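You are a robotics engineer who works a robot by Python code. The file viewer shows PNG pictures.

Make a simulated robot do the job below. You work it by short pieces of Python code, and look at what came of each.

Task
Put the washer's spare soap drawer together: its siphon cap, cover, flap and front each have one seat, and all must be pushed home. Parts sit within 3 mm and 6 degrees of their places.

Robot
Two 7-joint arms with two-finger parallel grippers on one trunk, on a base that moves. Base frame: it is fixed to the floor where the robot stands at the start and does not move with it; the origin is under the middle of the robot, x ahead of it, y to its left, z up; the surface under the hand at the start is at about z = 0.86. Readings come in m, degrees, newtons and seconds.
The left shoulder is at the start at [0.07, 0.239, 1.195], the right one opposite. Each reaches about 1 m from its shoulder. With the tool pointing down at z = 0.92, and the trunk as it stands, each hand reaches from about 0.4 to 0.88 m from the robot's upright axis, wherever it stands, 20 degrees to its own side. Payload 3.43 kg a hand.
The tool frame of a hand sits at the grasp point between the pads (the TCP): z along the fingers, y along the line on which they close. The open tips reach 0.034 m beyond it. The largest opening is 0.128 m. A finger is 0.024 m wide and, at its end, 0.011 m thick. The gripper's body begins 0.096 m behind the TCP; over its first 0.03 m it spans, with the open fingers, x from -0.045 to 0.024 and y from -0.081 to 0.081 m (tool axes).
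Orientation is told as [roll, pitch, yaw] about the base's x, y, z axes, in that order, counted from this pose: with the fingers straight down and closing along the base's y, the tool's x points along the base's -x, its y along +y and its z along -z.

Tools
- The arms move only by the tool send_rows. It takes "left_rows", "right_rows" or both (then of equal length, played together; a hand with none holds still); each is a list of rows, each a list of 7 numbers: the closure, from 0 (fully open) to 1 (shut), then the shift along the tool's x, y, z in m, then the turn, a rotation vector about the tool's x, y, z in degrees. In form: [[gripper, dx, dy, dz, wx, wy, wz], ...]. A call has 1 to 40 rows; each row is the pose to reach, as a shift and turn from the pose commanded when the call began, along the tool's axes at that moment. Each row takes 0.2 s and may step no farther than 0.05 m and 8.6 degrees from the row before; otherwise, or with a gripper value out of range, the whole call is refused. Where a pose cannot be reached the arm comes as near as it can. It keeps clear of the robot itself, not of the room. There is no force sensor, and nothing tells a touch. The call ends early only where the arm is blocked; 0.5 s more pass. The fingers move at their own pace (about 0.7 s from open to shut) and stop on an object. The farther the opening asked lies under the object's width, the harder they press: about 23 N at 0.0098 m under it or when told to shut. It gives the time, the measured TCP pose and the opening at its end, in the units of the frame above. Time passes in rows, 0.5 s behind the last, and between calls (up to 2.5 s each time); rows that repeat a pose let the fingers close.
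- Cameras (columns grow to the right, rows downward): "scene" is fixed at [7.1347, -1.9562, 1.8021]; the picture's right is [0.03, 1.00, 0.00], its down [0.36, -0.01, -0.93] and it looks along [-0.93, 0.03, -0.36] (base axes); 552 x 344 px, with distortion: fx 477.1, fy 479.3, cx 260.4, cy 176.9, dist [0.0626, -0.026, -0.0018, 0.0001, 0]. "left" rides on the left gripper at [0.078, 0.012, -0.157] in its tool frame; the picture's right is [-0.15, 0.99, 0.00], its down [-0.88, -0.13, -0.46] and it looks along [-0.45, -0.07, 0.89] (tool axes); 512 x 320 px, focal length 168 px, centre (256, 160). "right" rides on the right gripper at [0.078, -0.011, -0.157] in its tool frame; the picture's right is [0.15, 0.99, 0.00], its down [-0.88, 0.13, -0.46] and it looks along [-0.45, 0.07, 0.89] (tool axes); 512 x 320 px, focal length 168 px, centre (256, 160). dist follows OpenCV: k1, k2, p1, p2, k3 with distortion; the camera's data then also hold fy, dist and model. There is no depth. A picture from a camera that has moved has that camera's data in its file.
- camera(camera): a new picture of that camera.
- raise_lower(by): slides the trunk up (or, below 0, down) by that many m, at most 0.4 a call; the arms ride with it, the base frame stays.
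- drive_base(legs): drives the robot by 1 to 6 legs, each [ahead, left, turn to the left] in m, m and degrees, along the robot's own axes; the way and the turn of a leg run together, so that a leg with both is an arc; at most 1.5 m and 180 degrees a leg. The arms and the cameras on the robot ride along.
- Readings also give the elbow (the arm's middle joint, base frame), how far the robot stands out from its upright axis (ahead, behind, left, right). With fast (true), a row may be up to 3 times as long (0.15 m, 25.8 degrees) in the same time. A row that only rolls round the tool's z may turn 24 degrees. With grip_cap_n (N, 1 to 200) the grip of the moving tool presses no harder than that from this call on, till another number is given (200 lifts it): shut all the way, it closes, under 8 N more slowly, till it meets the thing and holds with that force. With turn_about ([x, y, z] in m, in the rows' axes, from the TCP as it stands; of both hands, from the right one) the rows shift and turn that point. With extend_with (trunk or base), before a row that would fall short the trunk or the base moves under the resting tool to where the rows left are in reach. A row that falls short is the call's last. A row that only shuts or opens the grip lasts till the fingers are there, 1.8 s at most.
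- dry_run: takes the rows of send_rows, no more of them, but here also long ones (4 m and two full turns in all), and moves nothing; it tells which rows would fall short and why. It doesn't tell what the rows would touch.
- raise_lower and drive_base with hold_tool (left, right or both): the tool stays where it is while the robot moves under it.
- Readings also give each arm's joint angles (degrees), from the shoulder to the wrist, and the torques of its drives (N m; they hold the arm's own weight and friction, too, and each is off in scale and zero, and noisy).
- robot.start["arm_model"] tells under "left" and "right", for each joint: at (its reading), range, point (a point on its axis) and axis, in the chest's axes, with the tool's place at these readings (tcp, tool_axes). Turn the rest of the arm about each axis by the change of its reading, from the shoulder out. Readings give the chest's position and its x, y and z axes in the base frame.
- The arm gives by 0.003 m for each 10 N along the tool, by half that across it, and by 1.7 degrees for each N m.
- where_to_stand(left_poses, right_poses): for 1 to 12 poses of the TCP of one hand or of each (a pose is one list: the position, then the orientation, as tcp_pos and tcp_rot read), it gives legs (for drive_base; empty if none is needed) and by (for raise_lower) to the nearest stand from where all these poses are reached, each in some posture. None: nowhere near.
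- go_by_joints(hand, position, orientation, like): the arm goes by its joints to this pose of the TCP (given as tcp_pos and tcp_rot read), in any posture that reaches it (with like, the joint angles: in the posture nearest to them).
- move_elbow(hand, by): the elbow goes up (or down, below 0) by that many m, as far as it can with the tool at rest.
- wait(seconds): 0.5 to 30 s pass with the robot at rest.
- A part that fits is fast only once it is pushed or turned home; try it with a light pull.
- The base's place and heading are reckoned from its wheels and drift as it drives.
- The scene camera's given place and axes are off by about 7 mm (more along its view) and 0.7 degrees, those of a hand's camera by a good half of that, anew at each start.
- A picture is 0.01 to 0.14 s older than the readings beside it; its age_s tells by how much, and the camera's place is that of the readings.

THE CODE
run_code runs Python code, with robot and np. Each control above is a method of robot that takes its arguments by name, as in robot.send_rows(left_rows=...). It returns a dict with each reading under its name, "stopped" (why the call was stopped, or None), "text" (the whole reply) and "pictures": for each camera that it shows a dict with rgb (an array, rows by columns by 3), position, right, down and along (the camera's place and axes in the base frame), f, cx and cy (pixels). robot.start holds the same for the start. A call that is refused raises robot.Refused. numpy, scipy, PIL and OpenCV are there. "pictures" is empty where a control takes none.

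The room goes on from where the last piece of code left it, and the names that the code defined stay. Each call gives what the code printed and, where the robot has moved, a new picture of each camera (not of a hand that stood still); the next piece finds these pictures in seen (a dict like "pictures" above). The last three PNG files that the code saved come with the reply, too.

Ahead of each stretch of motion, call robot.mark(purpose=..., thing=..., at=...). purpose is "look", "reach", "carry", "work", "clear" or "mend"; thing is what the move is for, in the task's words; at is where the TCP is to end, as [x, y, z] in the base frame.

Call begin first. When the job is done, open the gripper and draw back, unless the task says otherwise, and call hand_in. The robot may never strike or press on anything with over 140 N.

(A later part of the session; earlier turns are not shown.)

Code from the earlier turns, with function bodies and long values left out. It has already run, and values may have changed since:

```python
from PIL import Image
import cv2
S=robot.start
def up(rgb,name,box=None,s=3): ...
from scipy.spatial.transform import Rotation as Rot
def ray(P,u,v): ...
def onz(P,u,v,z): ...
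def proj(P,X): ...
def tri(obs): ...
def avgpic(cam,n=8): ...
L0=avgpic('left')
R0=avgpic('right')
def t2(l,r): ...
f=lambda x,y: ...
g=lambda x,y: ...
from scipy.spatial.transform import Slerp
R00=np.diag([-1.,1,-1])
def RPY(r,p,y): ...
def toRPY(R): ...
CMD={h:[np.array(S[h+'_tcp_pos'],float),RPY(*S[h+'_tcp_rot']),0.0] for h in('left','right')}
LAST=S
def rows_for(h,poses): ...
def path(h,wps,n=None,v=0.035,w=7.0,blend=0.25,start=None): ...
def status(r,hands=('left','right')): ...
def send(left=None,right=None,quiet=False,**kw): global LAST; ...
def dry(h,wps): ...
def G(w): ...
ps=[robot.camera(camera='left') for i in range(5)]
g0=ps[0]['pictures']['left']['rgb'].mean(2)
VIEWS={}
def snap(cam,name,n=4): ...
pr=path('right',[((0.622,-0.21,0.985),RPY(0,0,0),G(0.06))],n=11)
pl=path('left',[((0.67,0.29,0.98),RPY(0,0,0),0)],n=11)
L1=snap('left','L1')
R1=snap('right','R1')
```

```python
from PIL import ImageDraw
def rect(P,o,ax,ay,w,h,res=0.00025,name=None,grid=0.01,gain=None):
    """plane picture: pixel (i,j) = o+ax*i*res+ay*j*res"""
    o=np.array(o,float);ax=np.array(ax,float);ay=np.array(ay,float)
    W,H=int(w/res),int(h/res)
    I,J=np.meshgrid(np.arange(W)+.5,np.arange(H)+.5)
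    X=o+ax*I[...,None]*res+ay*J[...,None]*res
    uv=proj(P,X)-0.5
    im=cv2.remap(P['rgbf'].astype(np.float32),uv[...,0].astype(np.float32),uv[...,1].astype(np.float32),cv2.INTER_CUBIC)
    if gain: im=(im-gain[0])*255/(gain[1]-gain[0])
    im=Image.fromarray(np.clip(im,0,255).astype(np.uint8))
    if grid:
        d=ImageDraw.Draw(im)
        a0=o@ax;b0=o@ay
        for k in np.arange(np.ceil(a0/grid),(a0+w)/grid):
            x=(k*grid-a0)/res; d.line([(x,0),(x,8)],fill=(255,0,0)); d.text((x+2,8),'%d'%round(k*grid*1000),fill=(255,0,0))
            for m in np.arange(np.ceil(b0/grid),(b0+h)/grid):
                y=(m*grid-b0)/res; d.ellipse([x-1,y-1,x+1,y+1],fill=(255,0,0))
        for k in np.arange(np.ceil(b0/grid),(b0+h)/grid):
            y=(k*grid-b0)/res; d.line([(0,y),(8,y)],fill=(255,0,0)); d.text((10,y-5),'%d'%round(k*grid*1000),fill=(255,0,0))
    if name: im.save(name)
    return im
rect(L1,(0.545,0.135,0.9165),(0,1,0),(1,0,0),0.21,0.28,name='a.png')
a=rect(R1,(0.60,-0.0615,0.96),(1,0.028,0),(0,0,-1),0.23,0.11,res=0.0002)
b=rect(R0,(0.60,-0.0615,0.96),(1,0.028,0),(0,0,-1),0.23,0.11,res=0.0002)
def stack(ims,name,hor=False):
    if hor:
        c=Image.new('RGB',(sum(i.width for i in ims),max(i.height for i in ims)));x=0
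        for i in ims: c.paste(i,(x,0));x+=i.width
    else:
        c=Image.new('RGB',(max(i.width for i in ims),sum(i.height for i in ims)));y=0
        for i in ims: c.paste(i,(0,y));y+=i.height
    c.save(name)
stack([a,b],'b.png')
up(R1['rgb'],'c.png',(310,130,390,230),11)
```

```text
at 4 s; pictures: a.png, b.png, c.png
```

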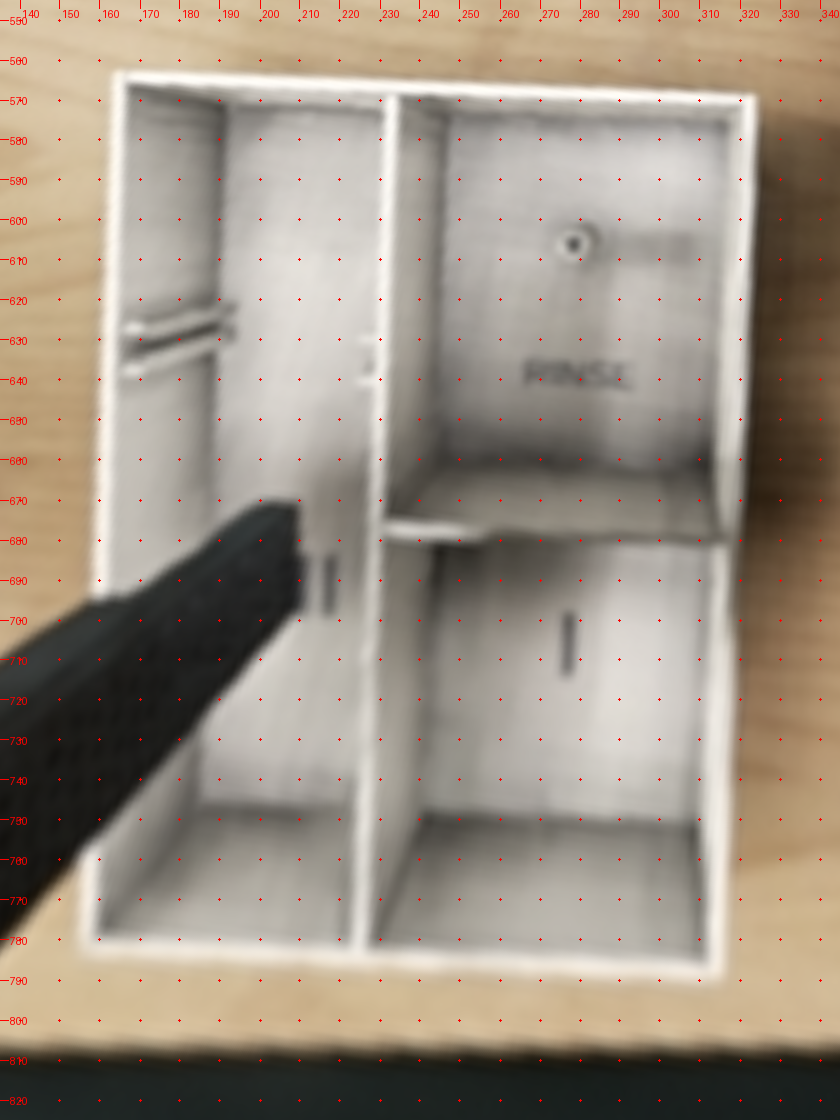

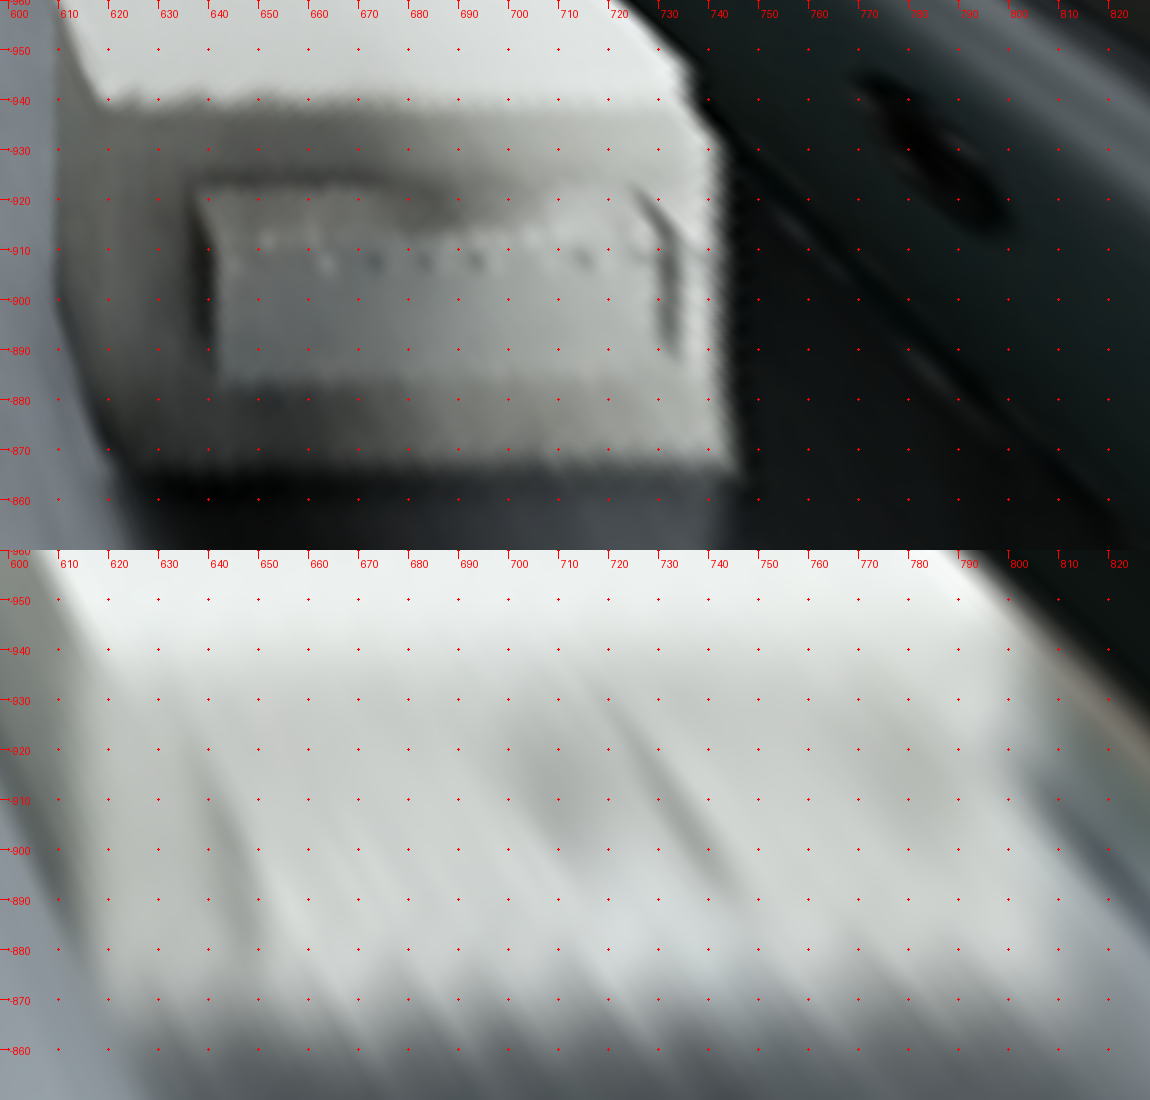

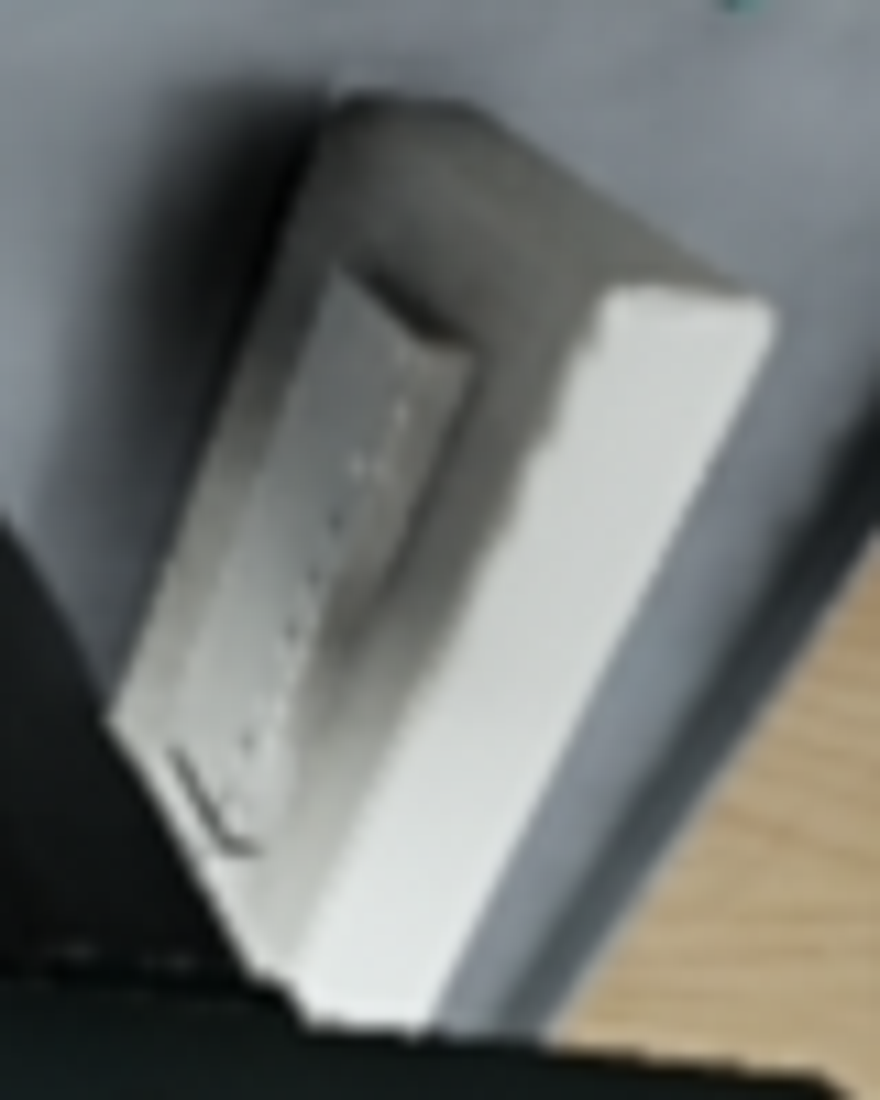

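```python
def overlay(P,lines,box,s,name=None,pts=None,gam=1.0,col=(255,0,0)):
    rgb=(255*(P['rgbf']/255)**gam).astype(np.uint8)
    im=Image.fromarray(rgb).crop(box); im=im.resize((im.width*s,im.height*s),Image.BICUBIC)
    d=ImageDraw.Draw(im)
    for ln in lines:
        uv=(proj(P,np.array(ln))-box[:2])*s
        d.line([tuple(q) for q in uv],fill=col,width=1)
    for q in (pts if pts is not None else []):
        u,v=(proj(P,q)-box[:2])*s; d.line([(u-5,v),(u+5,v)],fill=(0,255,0)); d.line([(u,v-5),(u,v+5)],fill=(0,255,0))
    if name: im.save(name)
    return im
def fingers(P):
    L=[]
    for sg in(-1,1):
        y=sg*P['w']/2
        L.append([[.012,y,-.03],[.012,y,.034],[-.012,y,.034],[-.012,y,-.03]])
        L.append([[.012,y,.034],[.012,y+sg*.011,.034]])
    return [P['tcp']+np.array(l)@P['R'].T for l in L]
a=overlay(R1,fingers(R1),(190,120,330,200),9,gam=.55)
b=overlay(R0,fingers(R0),(170,115,350,195),7,gam=.55)
stack([a,b],'a.png')
overlay(L1,fingers(L1),(160,115,360,195),7,'b.png',gam=.55)
for P in(L0,L1,R0,R1):
    print(P['R'].T@(P['position']-P['tcp']),P['R'].T@P['right'],P['R'].T@P['down'],P['R'].T@P['along'])
```

```text
[ 0.07607285  0.0115     -0.15626747] [-1.46698729e-01  9.89100000e-01 -8.56038757e-04] [-0.87970331 -0.1309     -0.45723607] [-0.452353   -0.0664      0.88941185]
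[ 0.07667198  0.0116     -0.15576642] [-1.45799603e-01  9.89300000e-01 -3.54468723e-04] [-0.88100715 -0.13       -0.45503834] [-0.45025493 -0.0661      0.89051551]
[ 0.07687442 -0.0104     -0.15716607] [1.46799253e-01 9.89100000e-01 5.56213747e-04] [-0.88030558  0.1309     -0.45593712] [-0.45115388  0.0665      0.88991394]
[ 0.07767495 -0.01157481 -0.15744471] [ 0.14669978  0.98919894 -0.00147044] [-0.88020488  0.12980334 -0.45656419] [-0.4514537   0.06835291  0.88969548]
at 4 s; pictures: a.png, b.png
```

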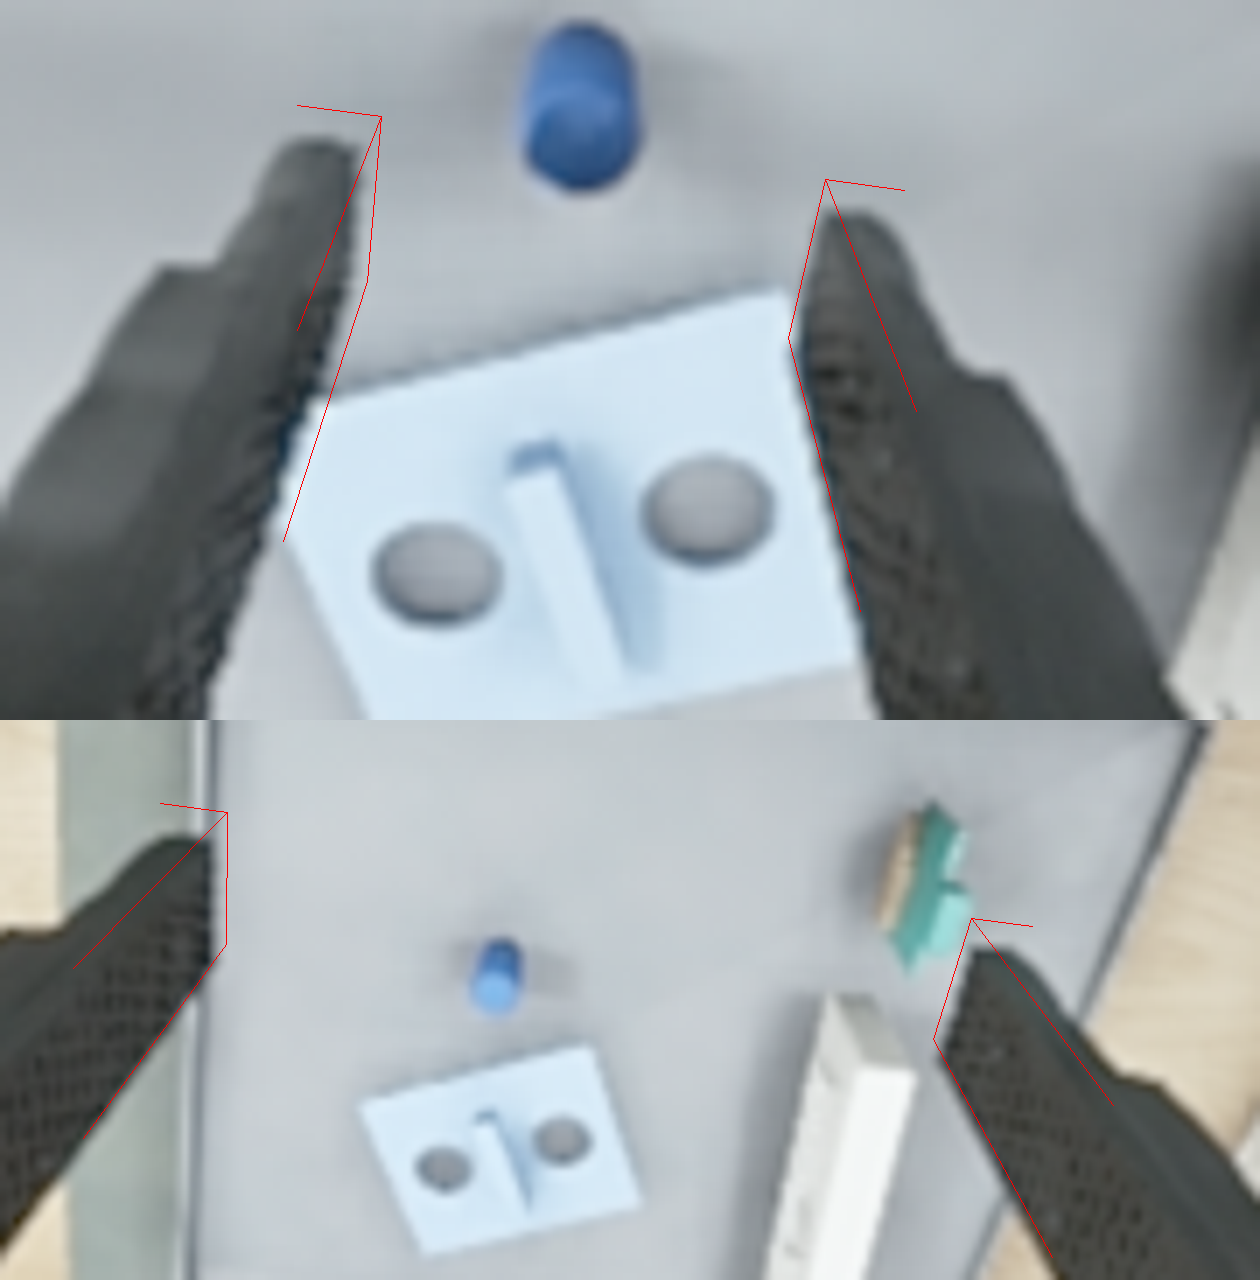

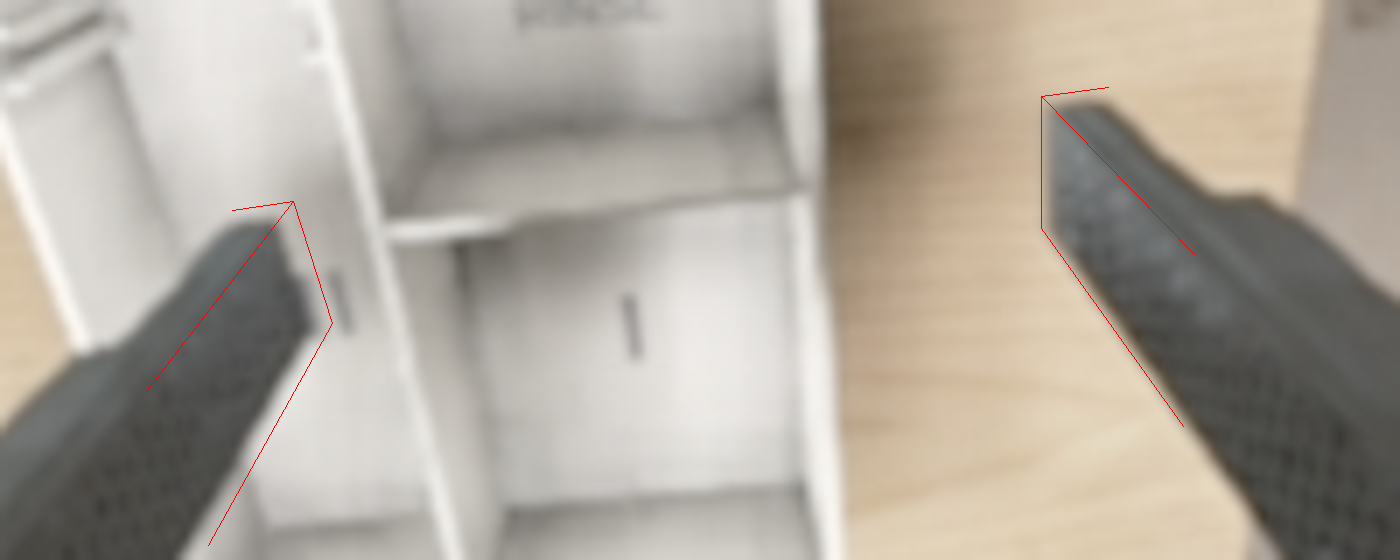

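```python
from scipy.optimize import least_squares
from scipy.sparse import lil_matrix
import scipy.ndimage as ndi
# nominal mounts (tool frame)
def nom(cam):
    s=1 if cam=='left' else -1
    r=np.array([-0.1467*s,0.9892,0]);a=np.array([-0.4515,-0.067*s,0.8898]);a-=r*(a@r)/(r@r)
    r/=np.linalg.norm(r);a/=np.linalg.norm(a);d=np.cross(a,r)
    return np.array([0.0775,0.0115*s,-0.1568]),np.stack([r,d,a],1)
MNT={'left':np.zeros(6),'right':np.zeros(6)}  # dt (tool), drot (tool, rad)
FS={'left':1.0,'right':1.0}
DV={}
def toolpose(P):
    """tool pose from TCP reading and camera data, averaged"""
    if 'tp' not in P:
        t,C=nom(P['cam'])
        M=np.stack([P['right'],P['down'],P['along']],1);U,_,V=np.linalg.svd(M);M=U@V
        Rc=M@C.T; pc=np.array(P['position'])-Rc@t
        R=Rot.from_matrix([Rc,P['R']]).mean([0.7,0.3]).as_matrix()
        P['tp']=(0.5*(pc+P['tcp']),R); P['tpc']=(pc,Rc)
    return P['tp']
def cal(name,mnt=None,dv=None,fs=None):
    P=VIEWS[name];p,R=toolpose(P);t,C=nom(P['cam'])
    m=MNT[P['cam']] if mnt is None else mnt
    d=DV.get(name,np.zeros(6)) if dv is None else dv
    p=p+d[:3];R=Rot.from_rotvec(d[3:]).as_matrix()@R
    M=R@Rot.from_rotvec(m[3:]).as_matrix()@C
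    return dict(position=p+R@(t+m[:3]),right=M[:,0],down=M[:,1],along=M[:,2],f=P['f']*(fs or FS[P['cam']]),cx=256.,cy=160.,rgbf=P['rgbf'],rgb=P['rgb'],tcp=p,R=R,w=P['w'],cam=P['cam'])
def gmask(P):
    if 'mask' not in P:
        g=P['rgbf'].max(2); dark=(g<62)
        lab,n=ndi.label(ndi.binary_closing(dark,iterations=1)|(np.arange(320)[:,None]>250))
        m=lab==lab[300,256]
        m=ndi.binary_fill_holes(ndi.binary_closing(m,iterations=3)|m)
        P['mask']=ndi.binary_dilation(m,iterations=4)
    return P['mask']
def patch(Q,img,X,n,res,ax=(1,0,0),ay=(0,1,0)):
    k=(np.arange(n)-(n-1)/2)*res
    W=X+k[:,None,None]*np.array(ax)+k[None,:,None]*np.array(ay)
    uv=proj(Q,W)-0.5
    if ((W-Q['position'])@Q['along']).min()<0.03 or uv[...,0].min()<2 or uv[...,0].max()>509 or uv[...,1].min()<2 or uv[...,1].max()>317: return None,None
    return cv2.remap(img,uv[...,0].astype(np.float32),uv[...,1].astype(np.float32),cv2.INTER_CUBIC),uv
def occl(Q,X,boxes):
    o=Q['position']
    for lo,hi in boxes:
        d=X-o; t1=(np.array(lo)-o)/d;t2=(np.array(hi)-o)/d
        a=np.minimum(t1,t2).max(-1);b=np.maximum(t1,t2).min(-1)
        if np.any((a<b)&(a<1)): return True
    return False
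def match(names,pts,boxesf,n=40,res=0.001,thr=0.8):
    Qs={k:cal(k) for k in names}
    gi={k:np.log(VIEWS[k]['rgbf'].mean(2)+10).astype(np.float32) for k in names}
    tracks=[]
    for X in pts:
        vis=[]
        cs=X+np.array([[a,b,0] for a in(-1,0,1) for b in(-1,0,1)])*n*res/2
        for k in names:
            p,uv=patch(Qs[k],gi[k],X,n,res)
            if p is None: continue
            if gmask(VIEWS[k])[uv[...,1].round().astype(int),uv[...,0].round().astype(int)].any(): continue
            if occl(Qs[k],cs,boxesf(k)): continue
            J=np.stack([proj(Qs[k],X+[1e-3,0,0])-proj(Qs[k],X),proj(Qs[k],X+[0,1e-3,0])-proj(Qs[k],X)],1)
            sv=np.linalg.svd(J)[1]
            if sv[1]<0.22: continue
            vis.append((sv[1],k,J))
        if len(vis)<2: continue
        vis.sort(key=lambda a:-a[0]); s0,k0,J0=vis[0]
        obs=[(k0,proj(Qs[k0],X),np.eye(2)/0.12)]
        for s1,k,J in vis[1:]:
            sb=np.sqrt(max((0.85/s1)**2-(0.85/s0)**2,0))/(res*1e3)
            def bp(p,extra): 
                p=ndi.gaussian_filter(p,np.hypot(0.8,extra)); return (p-ndi.gaussian_filter(p,5))[3:-3,3:-3]
            A=bp(patch(Qs[k0],gi[k0],X,n,res)[0],sb); A=A-A.mean()
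            d=np.zeros(3);ok=True
            for it in range(8):
                p=patch(Qs[k],gi[k],X+d,n,res)[0]
                if p is None: ok=False;break
                B=bp(p,0);B=B-B.mean();g=np.sqrt((A*A).sum()/(B*B).sum());B*=g
                gx,gy=np.gradient((A+B)/2);Jm=np.stack([gx.ravel(),gy.ravel()],1)
                H=Jm.T@Jm;st=np.linalg.solve(H+1e-3*np.trace(H)*np.eye(2),Jm.T@(A-B).ravel())
                d[:2]+=st*res
                if np.abs(st).max()<0.02: break
            if not ok: continue
            ncc=(A*B).sum()/(A*A).sum()
            if ncc<thr or np.abs(d).max()>0.006: continue
            s2=((A-B)**2).mean()*40
            Cv=np.linalg.inv(H/s2)*(res*1e3)**2
            Cp=J@Cv@J.T+0.1**2*np.eye(2)
            obs.append((k,proj(Qs[k],X+d),np.linalg.cholesky(np.linalg.inv(Cp)).T))
        if len(obs)>1: tracks.append((X.copy(),obs))
    return tracks
BOX0=[((0.56,0.15,0.86),(0.795,0.328,0.919)),((0.46,-0.36,0.86),(0.84,0.065,0.88)),((0.612,-0.075,0.86),(0.81,-0.03,0.945)),((0.515,-0.055,0.86),(0.595,-0.03,0.94))]
ZT=0.86
def grid_pts(z):
    return [np.array([x,y,z]) for x in np.arange(0.45,0.84,0.03) for y in np.arange(-0.66,0.45,0.03)]
rect(cal('L0'),(0.35,-0.6,0.86),(0,1,0),(1,0,0),1.15,0.6,res=0.001,grid=0.05,name='a.png')
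rect(cal('R0'),(0.35,-0.6,0.86),(0,1,0),(1,0,0),1.15,0.6,res=0.001,grid=0.05,name='b.png')
TR=match(['L0','L1','R0','R1'],grid_pts(ZT),lambda k:BOX0)
from collections import Counter
print(len(TR),Counter(tuple(sorted(o[0] for o in t[1])) for t in TR))
for k in VIEWS:
    toolpose(VIEWS[k]);print(k,VIEWS[k]['tpc'][0].round(4),toRPY(VIEWS[k]['tpc'][1]).round(2),VIEWS[k]['tcp'])
```

```text
57 Counter({('R0', 'R1'): 28, ('L0', 'R0'): 16, ('L0', 'L1'): 12, ('L0', 'L1', 'R0', 'R1'): 1})
L0 [0.6649 0.3411 1.1525] [ 0.04  0.04 -0.  ] [0.6633 0.341  1.153 ]
R0 [ 0.4893 -0.1846  1.1949] [-0.03  0.12  0.01] [ 0.4887 -0.1856  1.1946]
L1 [0.6699 0.2909 0.9806] [0.03 0.19 0.05] [0.6693 0.2906 0.9818]
R1 [ 0.6222 -0.2087  0.9851] [-0.01  0.1  -0.  ] [ 0.6224 -0.2089  0.9844]
at 4 s; pictures: a.png, b.png
```

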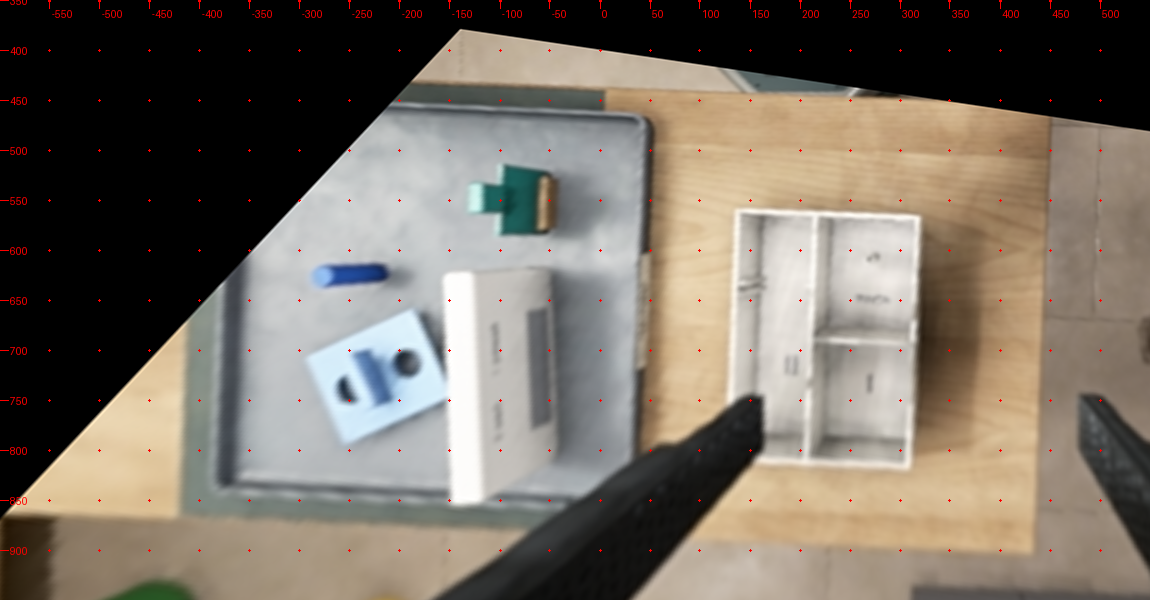

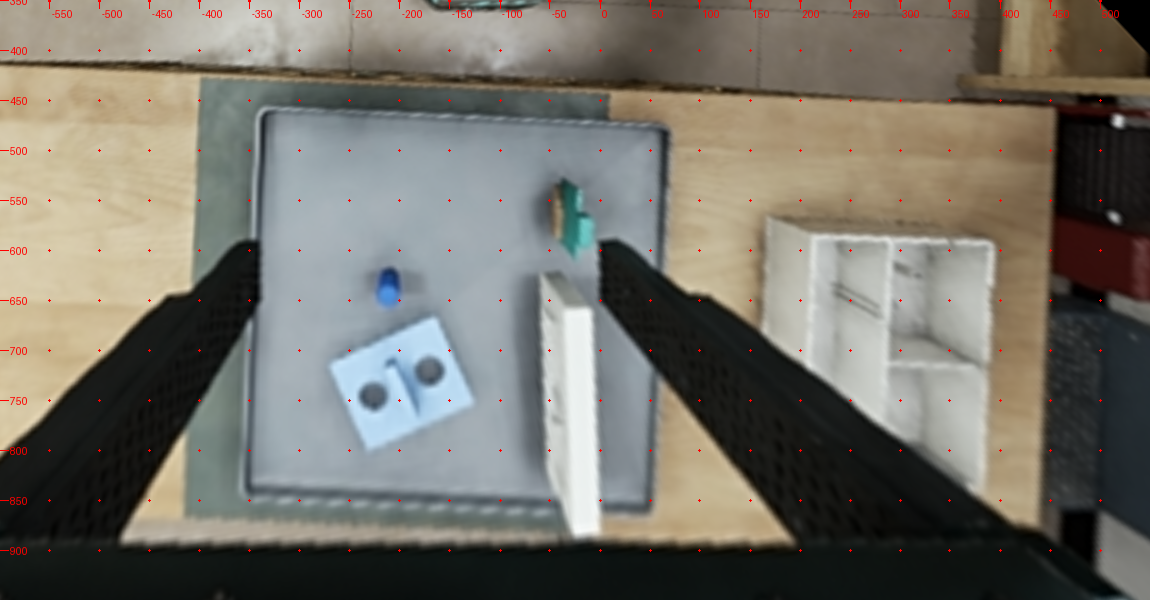

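```python
from scipy.special import erf
# drawer model: cx,cy,yaw,ztop,L/2,W/2 (wall centre lines), divider v, cross wall u
DR=np.array([0.6765,0.2400,np.radians(2.1),0.9165,0.1085,0.0785,-0.0105,0.001])
def dpt(D,u,v,dz=0):
    c,s=np.cos(D[2]),np.sin(D[2]); return np.array([D[0]+c*u-s*v,D[1]+s*u+c*v,D[3]+dz])
def dlines(D):
    l,w,dv,cu=D[4:8]
    return {'near':(dpt(D,-l,-w),dpt(D,-l,w)),'far':(dpt(D,l,-w),dpt(D,l,w)),'ym':(dpt(D,-l,-w),dpt(D,l,-w)),'yp':(dpt(D,-l,w),dpt(D,l,w)),
            'div':(dpt(D,-l,dv),dpt(D,l,dv)),'cross':(dpt(D,cu,dv),dpt(D,cu,w))}
def samp(img,uv): return ndi.map_coordinates(img,[uv[...,1]-.5,uv[...,0]-.5],order=3,mode='nearest')
def ridges(name,D,wd=0.003,skip=(),boxes=()):
    Q=cal(name);img=Q['rgbf'][...,2]*0.6+Q['rgbf'][...,1]*0.4;out=[];M=gmask(VIEWS[name])
    cf=ndi.spline_filter(img)
    for ln,(a,b) in dlines(D).items():
        if ln in skip: continue
        Ln=np.linalg.norm(b-a);t=(b-a)/Ln;nrm=np.array([-t[1],t[0],0])
        for s in np.arange(0.013,Ln-0.011,0.012):
            X=a+t*s
            if (X-Q['position'])@Q['along']<0.03 or occl(Q,X[None],boxes): continue
            u0=proj(Q,X);tu=proj(Q,X+t*1e-3)-u0;tn=tu/np.linalg.norm(tu);nu=np.array([-tn[1],tn[0]])
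            wpx=abs((proj(Q,X+nrm*wd)-u0)@nu)
            k=np.arange(-(wpx/2+2.6),wpx/2+2.61,0.25);c=0
            good=True
            for it in range(2):
                uv=u0+nu*(k[:,None,None]+c)+tu*np.linspace(-5,5,11)[None,:,None]
                if uv[...,0].min()<2 or uv[...,0].max()>509 or uv[...,1].min()<2 or uv[...,1].max()>317 or M[uv[...,1].astype(int),uv[...,0].astype(int)].any(): good=False;break
                pr=ndi.map_coordinates(cf,[uv[...,1]-.5,uv[...,0]-.5],order=3,prefilter=False).mean(1)
                best=None
                for cc in np.arange(-1.6,1.61,0.04):
                    e1=0.5*(1+erf((k-cc+wpx/2)/(0.65*1.414)));e2=0.5*(1+erf((k-cc-wpx/2)/(0.65*1.414)))
                    A=np.stack([1-e1,e1-e2,e2],1);co=np.linalg.lstsq(A,pr,rcond=None)[0];e=np.std(A@co-pr)
                    if co[1]>max(co[0],co[2])+8 and (best is None or e<best[0]): best=(e,cc,co)
                if best is None: good=False;break
                c+=best[1]
            if not good or abs(best[1])>0.5: continue
            con=best[2][1]-max(best[2][0],best[2][2])
            if con<20 or best[0]>0.2*con: continue
            out.append((name,ln,u0+nu*c,0.15+1.0*best[0]/con))
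    return out
def lineres(Q,a,b,uv):
    o=Q['position'];n=np.cross(a-o,b-o);nc=np.array([n@Q['right'],n@Q['down'],n@Q['along']])
    return (nc[0]*(uv[...,0]-256)+nc[1]*(uv[...,1]-160)+nc[2]*Q['f'])/np.hypot(nc[0],nc[1])
EXTRA=[]  # free points: list of [(view,u,v,sigma)]
def BA(names,TR,RG,verbose=True,freef=False):
    global DR,ZT
    nv=len(names);idx={k:i for i,k in enumerate(names)}
    x0=np.r_[MNT['left']*1e3,MNT['right']*1e3,np.concatenate([DV.get(k,np.zeros(6)) for k in names])*1e3,DR*1e3,ZT*1e3,(FS['left']-1)*1e3,(FS['right']-1)*1e3]
    # arrange observations
    ob={k:([],[],[]) for k in names}
    for j,(X,obs) in enumerate(TR):
        for k,uv,W in obs:
            if k in ob: ob[k][0].append(j);ob[k][1].append(uv);ob[k][2].append(W)
    ob={k:(np.array(a,int),np.array(b),np.array(c)) for k,(a,b,c) in ob.items() if len(a)}
    rg={}
    for k,ln,uv,sg in RG:
        if k in idx: rg.setdefault((k,ln),[]).append((*uv,sg))
    rg={k:np.array(v) for k,v in rg.items()}
    X0=np.array([t[0] for t in TR]); ismat=(X0[:,1]<0.02)&(X0[:,1]>-0.42)
    def unpack(x):
        x=x*1e-3;m={'left':x[:6],'right':x[6:12]};dv=x[12:12+6*nv].reshape(nv,6);o=12+6*nv
        fs={'left':1+x[o+9],'right':1+x[o+10]}
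        return m,dv,x[o:o+8],x[o+8],fs,{k:cal(k,m[VIEWS[k]['cam']],dv[idx[k]],fs[VIEWS[k]['cam']]) for k in names}
    def res(x,parts=False):
        m,dv,D,zt,fs,Q=unpack(x)
        X=X0.copy();X[:,2]=zt+ismat*0.001
        for it in range(3):
            H=np.zeros((len(X),2,2))+1e-3*np.eye(2);g=np.zeros((len(X),2));r1=[]
            for k,(j,uv,W) in ob.items():
                p=proj(Q[k],X[j]);e=np.einsum('nij,nj->ni',W,uv-p);r1.append(e.ravel())
                if it<2:
                    J=np.stack([proj(Q[k],X[j]+[1e-4,0,0])-p,proj(Q[k],X[j]+[0,1e-4,0])-p],2)/1e-4;J=W@J
                    np.add.at(H,j,J.transpose(0,2,1)@J);np.add.at(g,j,np.einsum('nji,nj->ni',J,e))
            if it<2: X[:,:2]+=np.linalg.solve(H,g[...,None])[...,0]
        r1=np.concatenate(r1)*0.7
        Ls=dlines(D)
        r2={k:lineres(Q[k[0]],*Ls[k[1]],v[:,:2]) for k,v in rg.items()}
        r2v=np.concatenate([r2[k]/rg[k][:,2]*min(1,np.sqrt(3/len(rg[k]))) for k in rg])
        r3=[np.zeros(0)]
        for e in EXTRA:
            e=[o for o in e if o[0] in idx]
            if len(e)<2: continue
            A=np.zeros((3,3));b=np.zeros(3)
            for k,u,v,sg in e:
                o,d=ray(Q[k],u,v);M=(np.eye(3)-np.outer(d,d))/(sg*max(0.1,o[2]-0.88))**2;A+=M;b+=M@o
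            Y=np.linalg.solve(A,b)
            r3+= [(proj(Q[k],Y)-[u,v])/sg for k,u,v,sg in e]
        r3=np.concatenate(r3)
        pri=np.r_[[q for c in m for q in np.r_[m[c][:3]/0.003,m[c][3:]/0.006]],(dv/np.array([5e-4]*3+[1e-3]*3)).ravel(),[(fs[c]-1)/(0.01 if freef else 0.0005) for c in fs]]
        if parts: return r1,r2,r3
        def rob(r): return np.sign(r)*np.sqrt(2*4*(np.sqrt(1+r*r/4)-1))
        return np.r_[rob(r1),rob(r2v),rob(r3),pri]
    so=least_squares(res,x0,diff_step=None,x_scale=1.0,method='trf',max_nfev=25)
    m,dv,DR,ZT,fs,Q=unpack(so.x);MNT.update(m);FS.update(fs)
    for k in names: DV[k]=dv[idx[k]]
    sd=np.sqrt(np.diag(np.linalg.pinv(so.jac.T@so.jac)))
    r1,r2,r3=res(so.x,True)
    if verbose:
        for i,c in enumerate(m): print(c,'dt mm',(m[c][:3]*1e3).round(2),'+-',sd[6*i:6*i+3].round(2),'rot deg',np.degrees(m[c][3:]).round(2),'+-',np.degrees(sd[6*i+3:6*i+6]*1e-3).round(2),'f',round(fs[c],4))
        for k in names: print(' ',k,(DV[k][:3]*1e3).round(2),np.degrees(DV[k][3:]).round(2),{a[1]:(len(v),round(v.mean(),2)) for a,v in r2.items() if a[0]==k})
        print('DR',DR.round(4),'yaw',np.degrees(DR[2]).round(2),'ZT',round(ZT,4),'sd',sd[-11:-2].round(2));print('rms patch',r1.std().round(2),'extra',r3.std().round(2) if len(r3) else None,'cost',round(so.cost,1))
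NAMES=['L0','L1','R0','R1']
for it in range(2):
    RG=sum([ridges(k,DR) for k in NAMES],[])
    TR=match(NAMES,grid_pts(ZT),lambda k:BOX0)
    BA(NAMES,TR,RG)
Q=cal('L1');overlay(Q,list(dlines(DR).values()),(125,35,295,215),6,'a.png')
```

```text
left dt mm [-1.17  0.44  1.54] +- [2.35 2.33 2.18] rot deg [ 0.06 -0.02 -0.07] +- [0.15 0.15 0.19] f 1.0
right dt mm [ 1.15 -0.44 -1.54] +- [2.35 2.33 2.18] rot deg [ 0.17 -0.04 -0.07] +- [0.09 0.1  0.19] f 1.0
  L0 [-0.01  0.17  0.25] [0.02 0.01 0.02] {'near': (9, np.float64(-0.04)), 'far': (10, np.float64(-0.02)), 'ym': (10, np.float64(0.04)), 'div': (6, np.float64(-0.22)), 'cross': (5, np.float64(-0.04))}
  L1 [ 0.04 -0.15 -0.29] [-0.02 -0.01 -0.02] {'near': (4, np.float64(0.03)), 'far': (11, np.float64(-0.03)), 'ym': (6, np.float64(0.07)), 'div': (7, np.float64(0.01)), 'cross': (1, np.float64(0.13))}
  R0 [ 0.22 -0.03 -0.14] [ 0.02 -0.   -0.02] {'near': (12, np.float64(-0.05)), 'ym': (5, np.float64(-0.08)), 'yp': (12, np.float64(-0.01)), 'div': (9, np.float64(0.06)), 'cross': (6, np.float64(-0.05))}
  R1 [-0.25  0.02  0.19] [-0.03  0.    0.02] {'far': (5, np.float64(0.04)), 'ym': (10, np.float64(-0.04)), 'div': (3, np.float64(0.09))}
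DR [ 0.6766  0.2399 -0.0366  0.9165  0.1085  0.0786 -0.0105  0.0016] yaw -2.1 ZT 0.8621 sd [2.35 2.3  4.05 2.29 0.32 0.36 0.31 0.24 2.32]
rms patch 0.37 extra None cost 25.5
left dt mm [-1.13  1.02  1.33] +- [2.34 2.33 2.18] rot deg [ 0.14 -0.07 -0.11] +- [0.14 0.14 0.19] f 1.0
right dt mm [ 1.12 -1.01 -1.32] +- [2.34 2.32 2.18] rot deg [ 0.14 -0.09 -0.09] +- [0.09 0.09 0.19] f 1.0
  L0 [-0.09  0.14  0.2 ] [0.06 0.01 0.01] {'near': (12, np.float64(0.01)), 'far': (9, np.float64(-0.1)), 'ym': (12, np.float64(-0.0)), 'yp': (3, np.float64(-0.33)), 'div': (13, np.float64(-0.19)), 'cross': (6, np.float64(-0.05))}
  L1 [ 0.12 -0.11 -0.24] [-0.07 -0.01 -0.01] {'near': (12, np.float64(0.02)), 'far': (12, np.float64(0.03)), 'ym': (9, np.float64(0.1)), 'yp': (4, np.float64(0.46)), 'div': (17, np.float64(-0.02)), 'cross': (1, np.float64(0.18))}
  R0 [ 0.15  0.08 -0.19] [ 0.01  0.01 -0.02] {'near': (12, np.float64(-0.05)), 'ym': (8, np.float64(-0.04)), 'yp': (15, np.float64(-0.07)), 'div': (11, np.float64(0.05)), 'cross': (6, np.float64(-0.06))}
  R1 [-0.18 -0.1   0.23] [-0.01 -0.01  0.03] {'far': (5, np.float64(0.03)), 'ym': (15, np.float64(-0.08)), 'div': (6, np.float64(0.11))}
DR [ 0.6771  0.2399 -0.0371  0.9165  0.1087  0.0786 -0.0104  0.0015] yaw -2.13 ZT 0.862 sd [2.33 2.28 3.61 2.28 0.32 0.26 0.18 0.24 2.32]
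rms patch 0.42 extra None cost 44.7
at 4 s; pictures: a.png
```

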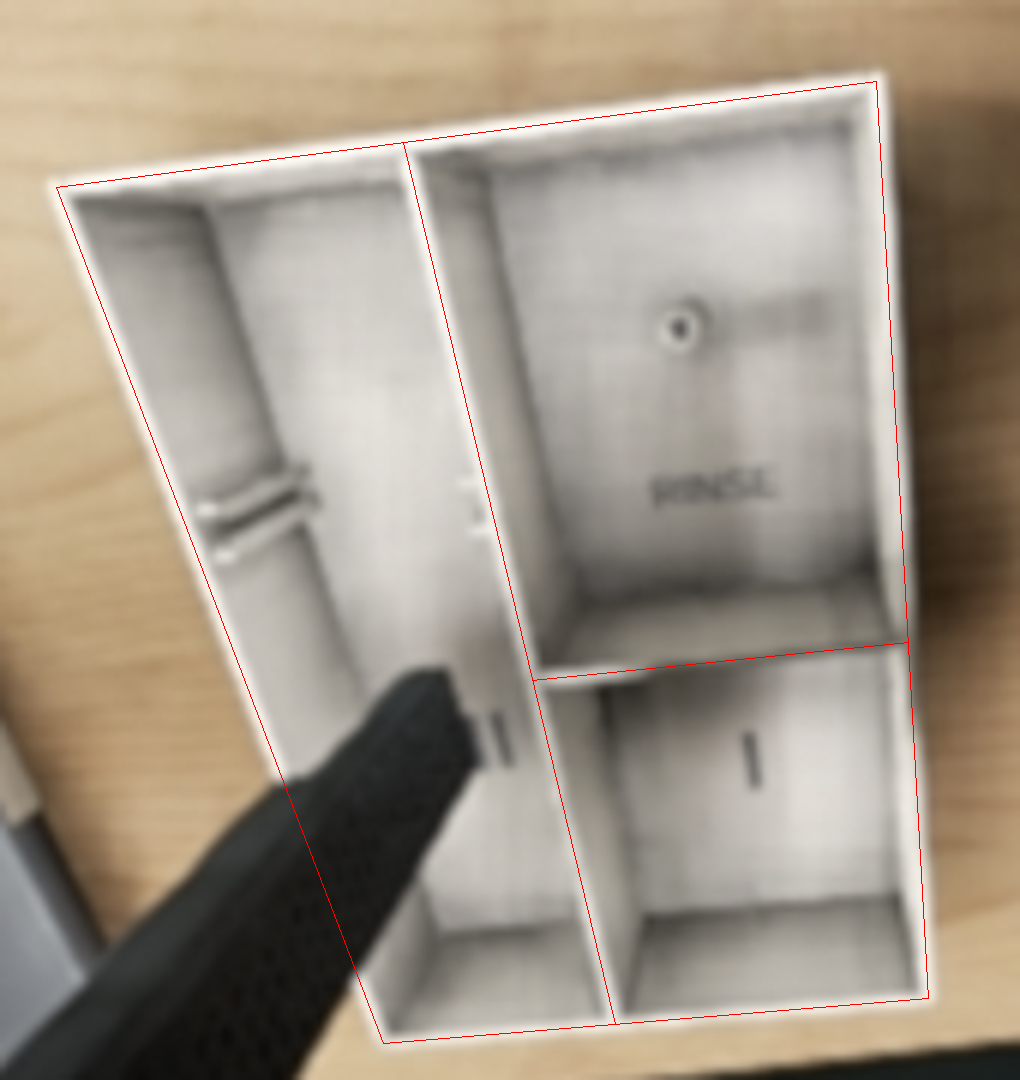

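```python
def circ(c,r,n=48,R=np.eye(3)):
    a=np.linspace(0,2*np.pi,n+1);return np.array(c)+(np.stack([np.cos(a),np.sin(a),0*a],1)*r)@R.T
def softmask(Q,polys,box,ss=6,sig=0.7):
    W,H=box[2]-box[0],box[3]-box[1]
    m=np.zeros((H*ss,W*ss),np.uint8)
    for p in polys:
        uv=(proj(Q,p)-box[:2])*ss-0.5
        hull=cv2.convexHull(uv.astype(np.float32))[:,0]
        cv2.fillConvexPoly(m,np.round(hull*256).astype(np.int32),255,cv2.LINE_AA,8)
    m=cv2.resize(m.astype(np.float32)/255,(W,H),interpolation=cv2.INTER_AREA)
    return ndi.gaussian_filter(m,sig)
def edgefit(model,x0,names,chan,rng=2.5,iters=4,prior=None,minc=15,verbose=True):
    """model(x,Q)-> list of (3D point, 3D tangent) silhouette samples; fits steepest edge"""
    x=np.array(x0,float);Qs={k:cal(k) for k in names}
    for it in range(iters):
        ob=[]
        for k,Q in Qs.items():
            img=chan(Q['rgbf'],k);X,T=model(x,Q)
            u=proj(Q,X);t=proj(Q,X+T*1e-4)-u;t/=np.linalg.norm(t,axis=1)[:,None];n=np.stack([-t[:,1],t[:,0]],1)
            s=np.arange(-rng-1.5,rng+1.51,0.125)
            uv=u[:,None]+n[:,None]*s[None,:,None]
            pr=np.mean([samp(img,uv+t[:,None]*d) for d in(-0.7,0,0.7)],0)
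            g=np.abs(ndi.gaussian_filter1d(pr,3,axis=1,order=1))*8
            g[:,np.abs(s)>rng]=0;j=g.argmax(1);gm=g.max(1)
            ins=(uv[...,0].min(1)>1)&(uv[...,0].max(1)<511)&(uv[...,1].min(1)>1)&(uv[...,1].max(1)<319)
            M=gmask(VIEWS[k]) if VIEWS[k].get('usemask',True) else np.zeros((320,512),bool)
            ok=(gm>minc)&(np.abs(s[j])<rng-0.1)&ins&~M[np.clip(u[:,1].astype(int),0,319),np.clip(u[:,0].astype(int),0,511)]
            ob.append((k,ok,u+n*s[j][:,None],n))
        def res(x,parts=False):
            r=[((proj(Qs[k],model(x,Qs[k])[0])-e)*n).sum(1)[ok] for k,ok,e,n in ob]
            if parts: return r
            r=np.concatenate(r)/0.2
            return np.r_[r,prior(x)] if prior else r
        x=least_squares(res,x,loss='soft_l1',x_scale=1e-3).x
    if verbose: print([(o[0],len(r),round(float(r.mean()),2) if len(r) else None,round(float(r.std()),2) if len(r) else None) for o,r in zip(ob,res(x,True))])
    return x
def cylsil(c0,c1,r,Q):
    """silhouette samples of a cylinder from c0 to c1"""
    ax=c1-c0;L=np.linalg.norm(ax);ax=ax/L;v=Q['position']-c0;h=v@ax;w=v-h*ax;d=np.linalg.norm(w);e1=w/d;e2=np.cross(ax,e1)
    a0=np.arccos(min(r/d,0.99));X=[];T=[]
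    for sg in(-1,1):
        for s in np.linspace(0.1,0.9,8): X.append(c0+ax*L*s+r*(np.cos(a0)*e1+sg*np.sin(a0)*e2));T.append(ax*sg)
    for a in np.linspace(-a0,a0,12): X.append(c0+r*(np.cos(a)*e1+np.sin(a)*e2));T.append(-np.sin(a)*e1+np.cos(a)*e2)
    for a in np.linspace(a0,2*np.pi-a0,14): X.append(c1+r*(np.cos(a)*e1+np.sin(a)*e2));T.append(-np.sin(a)*e1+np.cos(a)*e2)
    return np.array(X),np.array(T)
capm=lambda x,Q:cylsil(np.array([x[0],x[1],x[2]]),np.array([x[0],x[1],x[3]]),x[4],Q)
xc=edgefit(capm,[0.622,-0.209,0.866,0.9075,0.01],['L0','R0','R1'],lambda im,k:im[...,0]*.6+im[...,1]*.4,minc=8)
print('cap',xc.round(4))
ims=[]
for k in['L0','R0','R1']:
    Q=cal(k);u,v=proj(Q,[xc[0],xc[1],0.887]).astype(int)
    ims.append(overlay(Q,[circ([xc[0],xc[1],z],xc[4]) for z in xc[2:4]],(u-18,v-18,u+18,v+18),12))
stack(ims,'a.png',True)
ims=[]
for k in['L0','L1','R0']:
    Q=cal(k);u,v=proj(Q,[0.607,0.275,0.89]).astype(int);print(k,u-15,v-15)
    im=np.clip((Q['rgbf']-90)*255/150,0,255).astype(np.uint8)
    ims.append(Image.fromarray(im).crop((u-15,v-15,u+15,v+15)).resize((480,480),Image.BICUBIC))
stack(ims,'b.png',True)
```

```text
[('L0', 42, 0.05, 0.25), ('R0', 42, -0.09, 0.26), ('R1', 42, 0.03, 0.31)]
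cap [ 0.6246 -0.2119  0.8673  0.9055  0.0097]
L0 208 73
L1 222 73
R0 379 152
at 4 s; pictures: a.png, b.png
```

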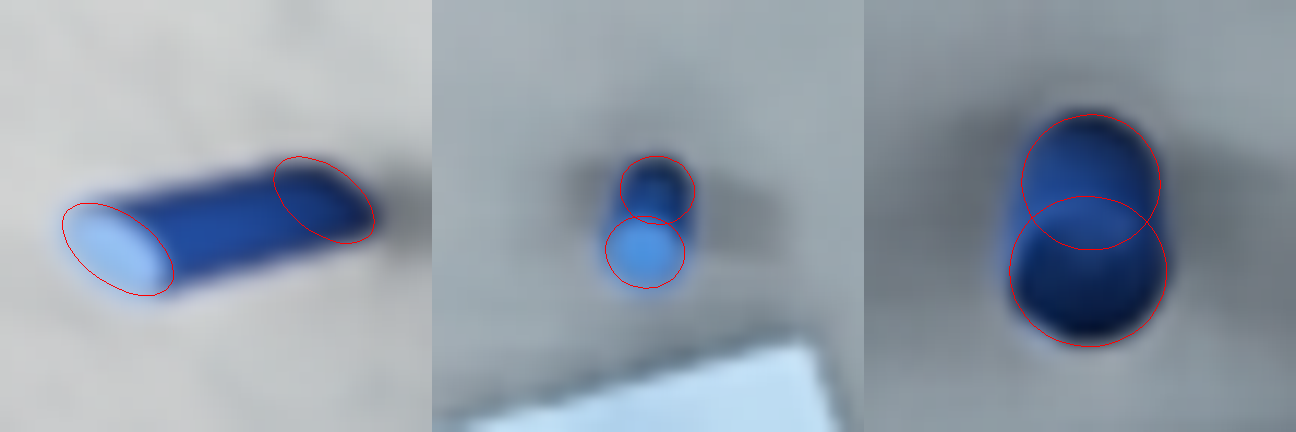

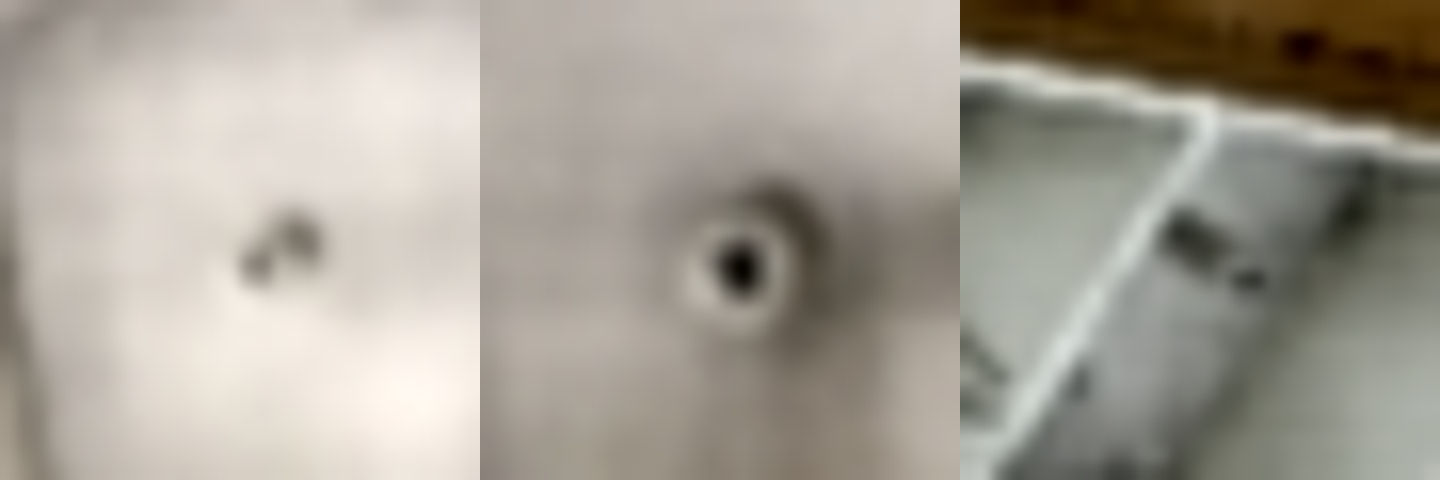

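```python
def blob(name,u,v,r=2.0,sign=-1):
    g=VIEWS[name]['rgbf'].mean(2);k=np.arange(-r,r+.01,0.05)
    uv=np.stack(np.meshgrid(u+k,v+k),-1);s=sign*samp(ndi.gaussian_filter(g,0.5),uv)
    i=np.unravel_index(s.argmax(),s.shape);return uv[i]
bo={'L0':blob('L0',208+257/16,73+267/16,1),'L1':blob('L1',222+260/16,73+268/16,1),'R0':blob('R0',379+287/16,152+280/16,1)}
print(bo)
X,e=tri([(cal(k),*v) for k,v in bo.items()]);print(X.round(4),e)
def todr(X,D=None):
    D=DR if D is None else D
    c,s=np.cos(D[2]),np.sin(D[2]);d=np.array(X)-[D[0],D[1],D[3]];return np.array([c*d[0]+s*d[1],-s*d[0]+c*d[1],d[2]])
print(todr(X)*1e3, (todr(onz(cal('L1'),*bo['L1'],X[2]))*1e3))
dry('right',[((0.6245,-0.211,0.92),RPY(0,0,0),0),((0.6245,-0.211,1.03),RPY(0,0,0),0),((0.61,0.05,1.03),RPY(0,0,0),0),((0.61,0.277,1.0),RPY(0,0,0),0),((0.61,0.277,0.915),RPY(0,0,0),0)])
for pos,rot in[((0.66,0.47,0.93),(0,0,0)),((0.66,0.46,0.91),(-20,0,0)),((0.66,0.44,0.93),(0,0,-30))]:
    dry('left',[(pos,RPY(*rot),0)])
```

```text
{'L0': array([224.3125,  89.4375]), 'L1': array([238.35,  89.8 ]), 'R0': array([397.2875, 169.55  ])}
[0.6084 0.2773 0.8983] [array([-0.18,  0.03]), array([ 0.34, -0.11]), array([-0.03,  0.01])]
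[-69.98006139  34.78632068 -18.2055295 ] [-69.90056791  34.32665714 -18.2055295 ]
right hand would fall short: row 4, 5 (row 4: the arm would meet the other arm; short by 0.04 m and 0.0 degrees; no clear posture reaches the last pose from here; it does with the base 0.1 m ahead and 0.0 to the left; it does with the tool turned by [11.0, -11.0, 0.0] degrees about the base axes; with extend_with the robot looks for a place from which the rows are in reach)
every row is in reach
every row is in reach
left hand would fall short: row 1 (row 1: joint 7 at its end (1 is at the shoulder); short by 0.029 m and 6.0 degrees; another posture of the arm reaches the last pose; with extend_with the robot looks for a place from which the rows are in reach)
at 4 s; pictures: scene
```

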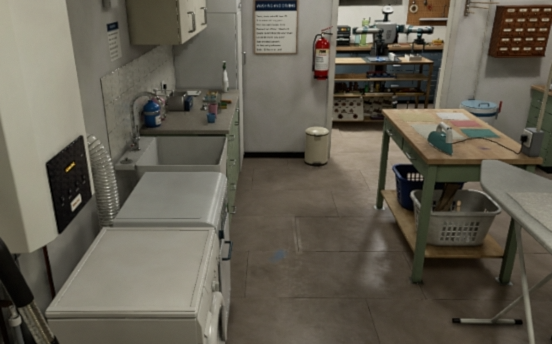

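```python
def toolcam(name,mnt=None):
    P=VIEWS[name];t,C=nom(P['cam']);m=MNT[P['cam']] if mnt is None else mnt
    M=Rot.from_rotvec(m[3:]).as_matrix()@C
    return dict(position=t+m[:3],right=M[:,0],down=M[:,1],along=M[:,2],f=P['f'],cx=256.,cy=160.,rgbf=P['rgbf'],w=P['w'])
ims=[]
for k in['R0','R1','L1']:
    Q=toolcam(k);row=[]
    Q=dict(Q);Q['rgbf']=255*(Q['rgbf']/255)**0.5
    for sg in(-1,1):
        row.append(rect(Q,(-0.025,sg*Q['w']/2,-0.04),(1,0,0),(0,0,1),0.05,0.09,res=0.0002))
    ims+=row
stack(ims,'a.png',True)
```

```text
at 4 s; pictures: a.png
```

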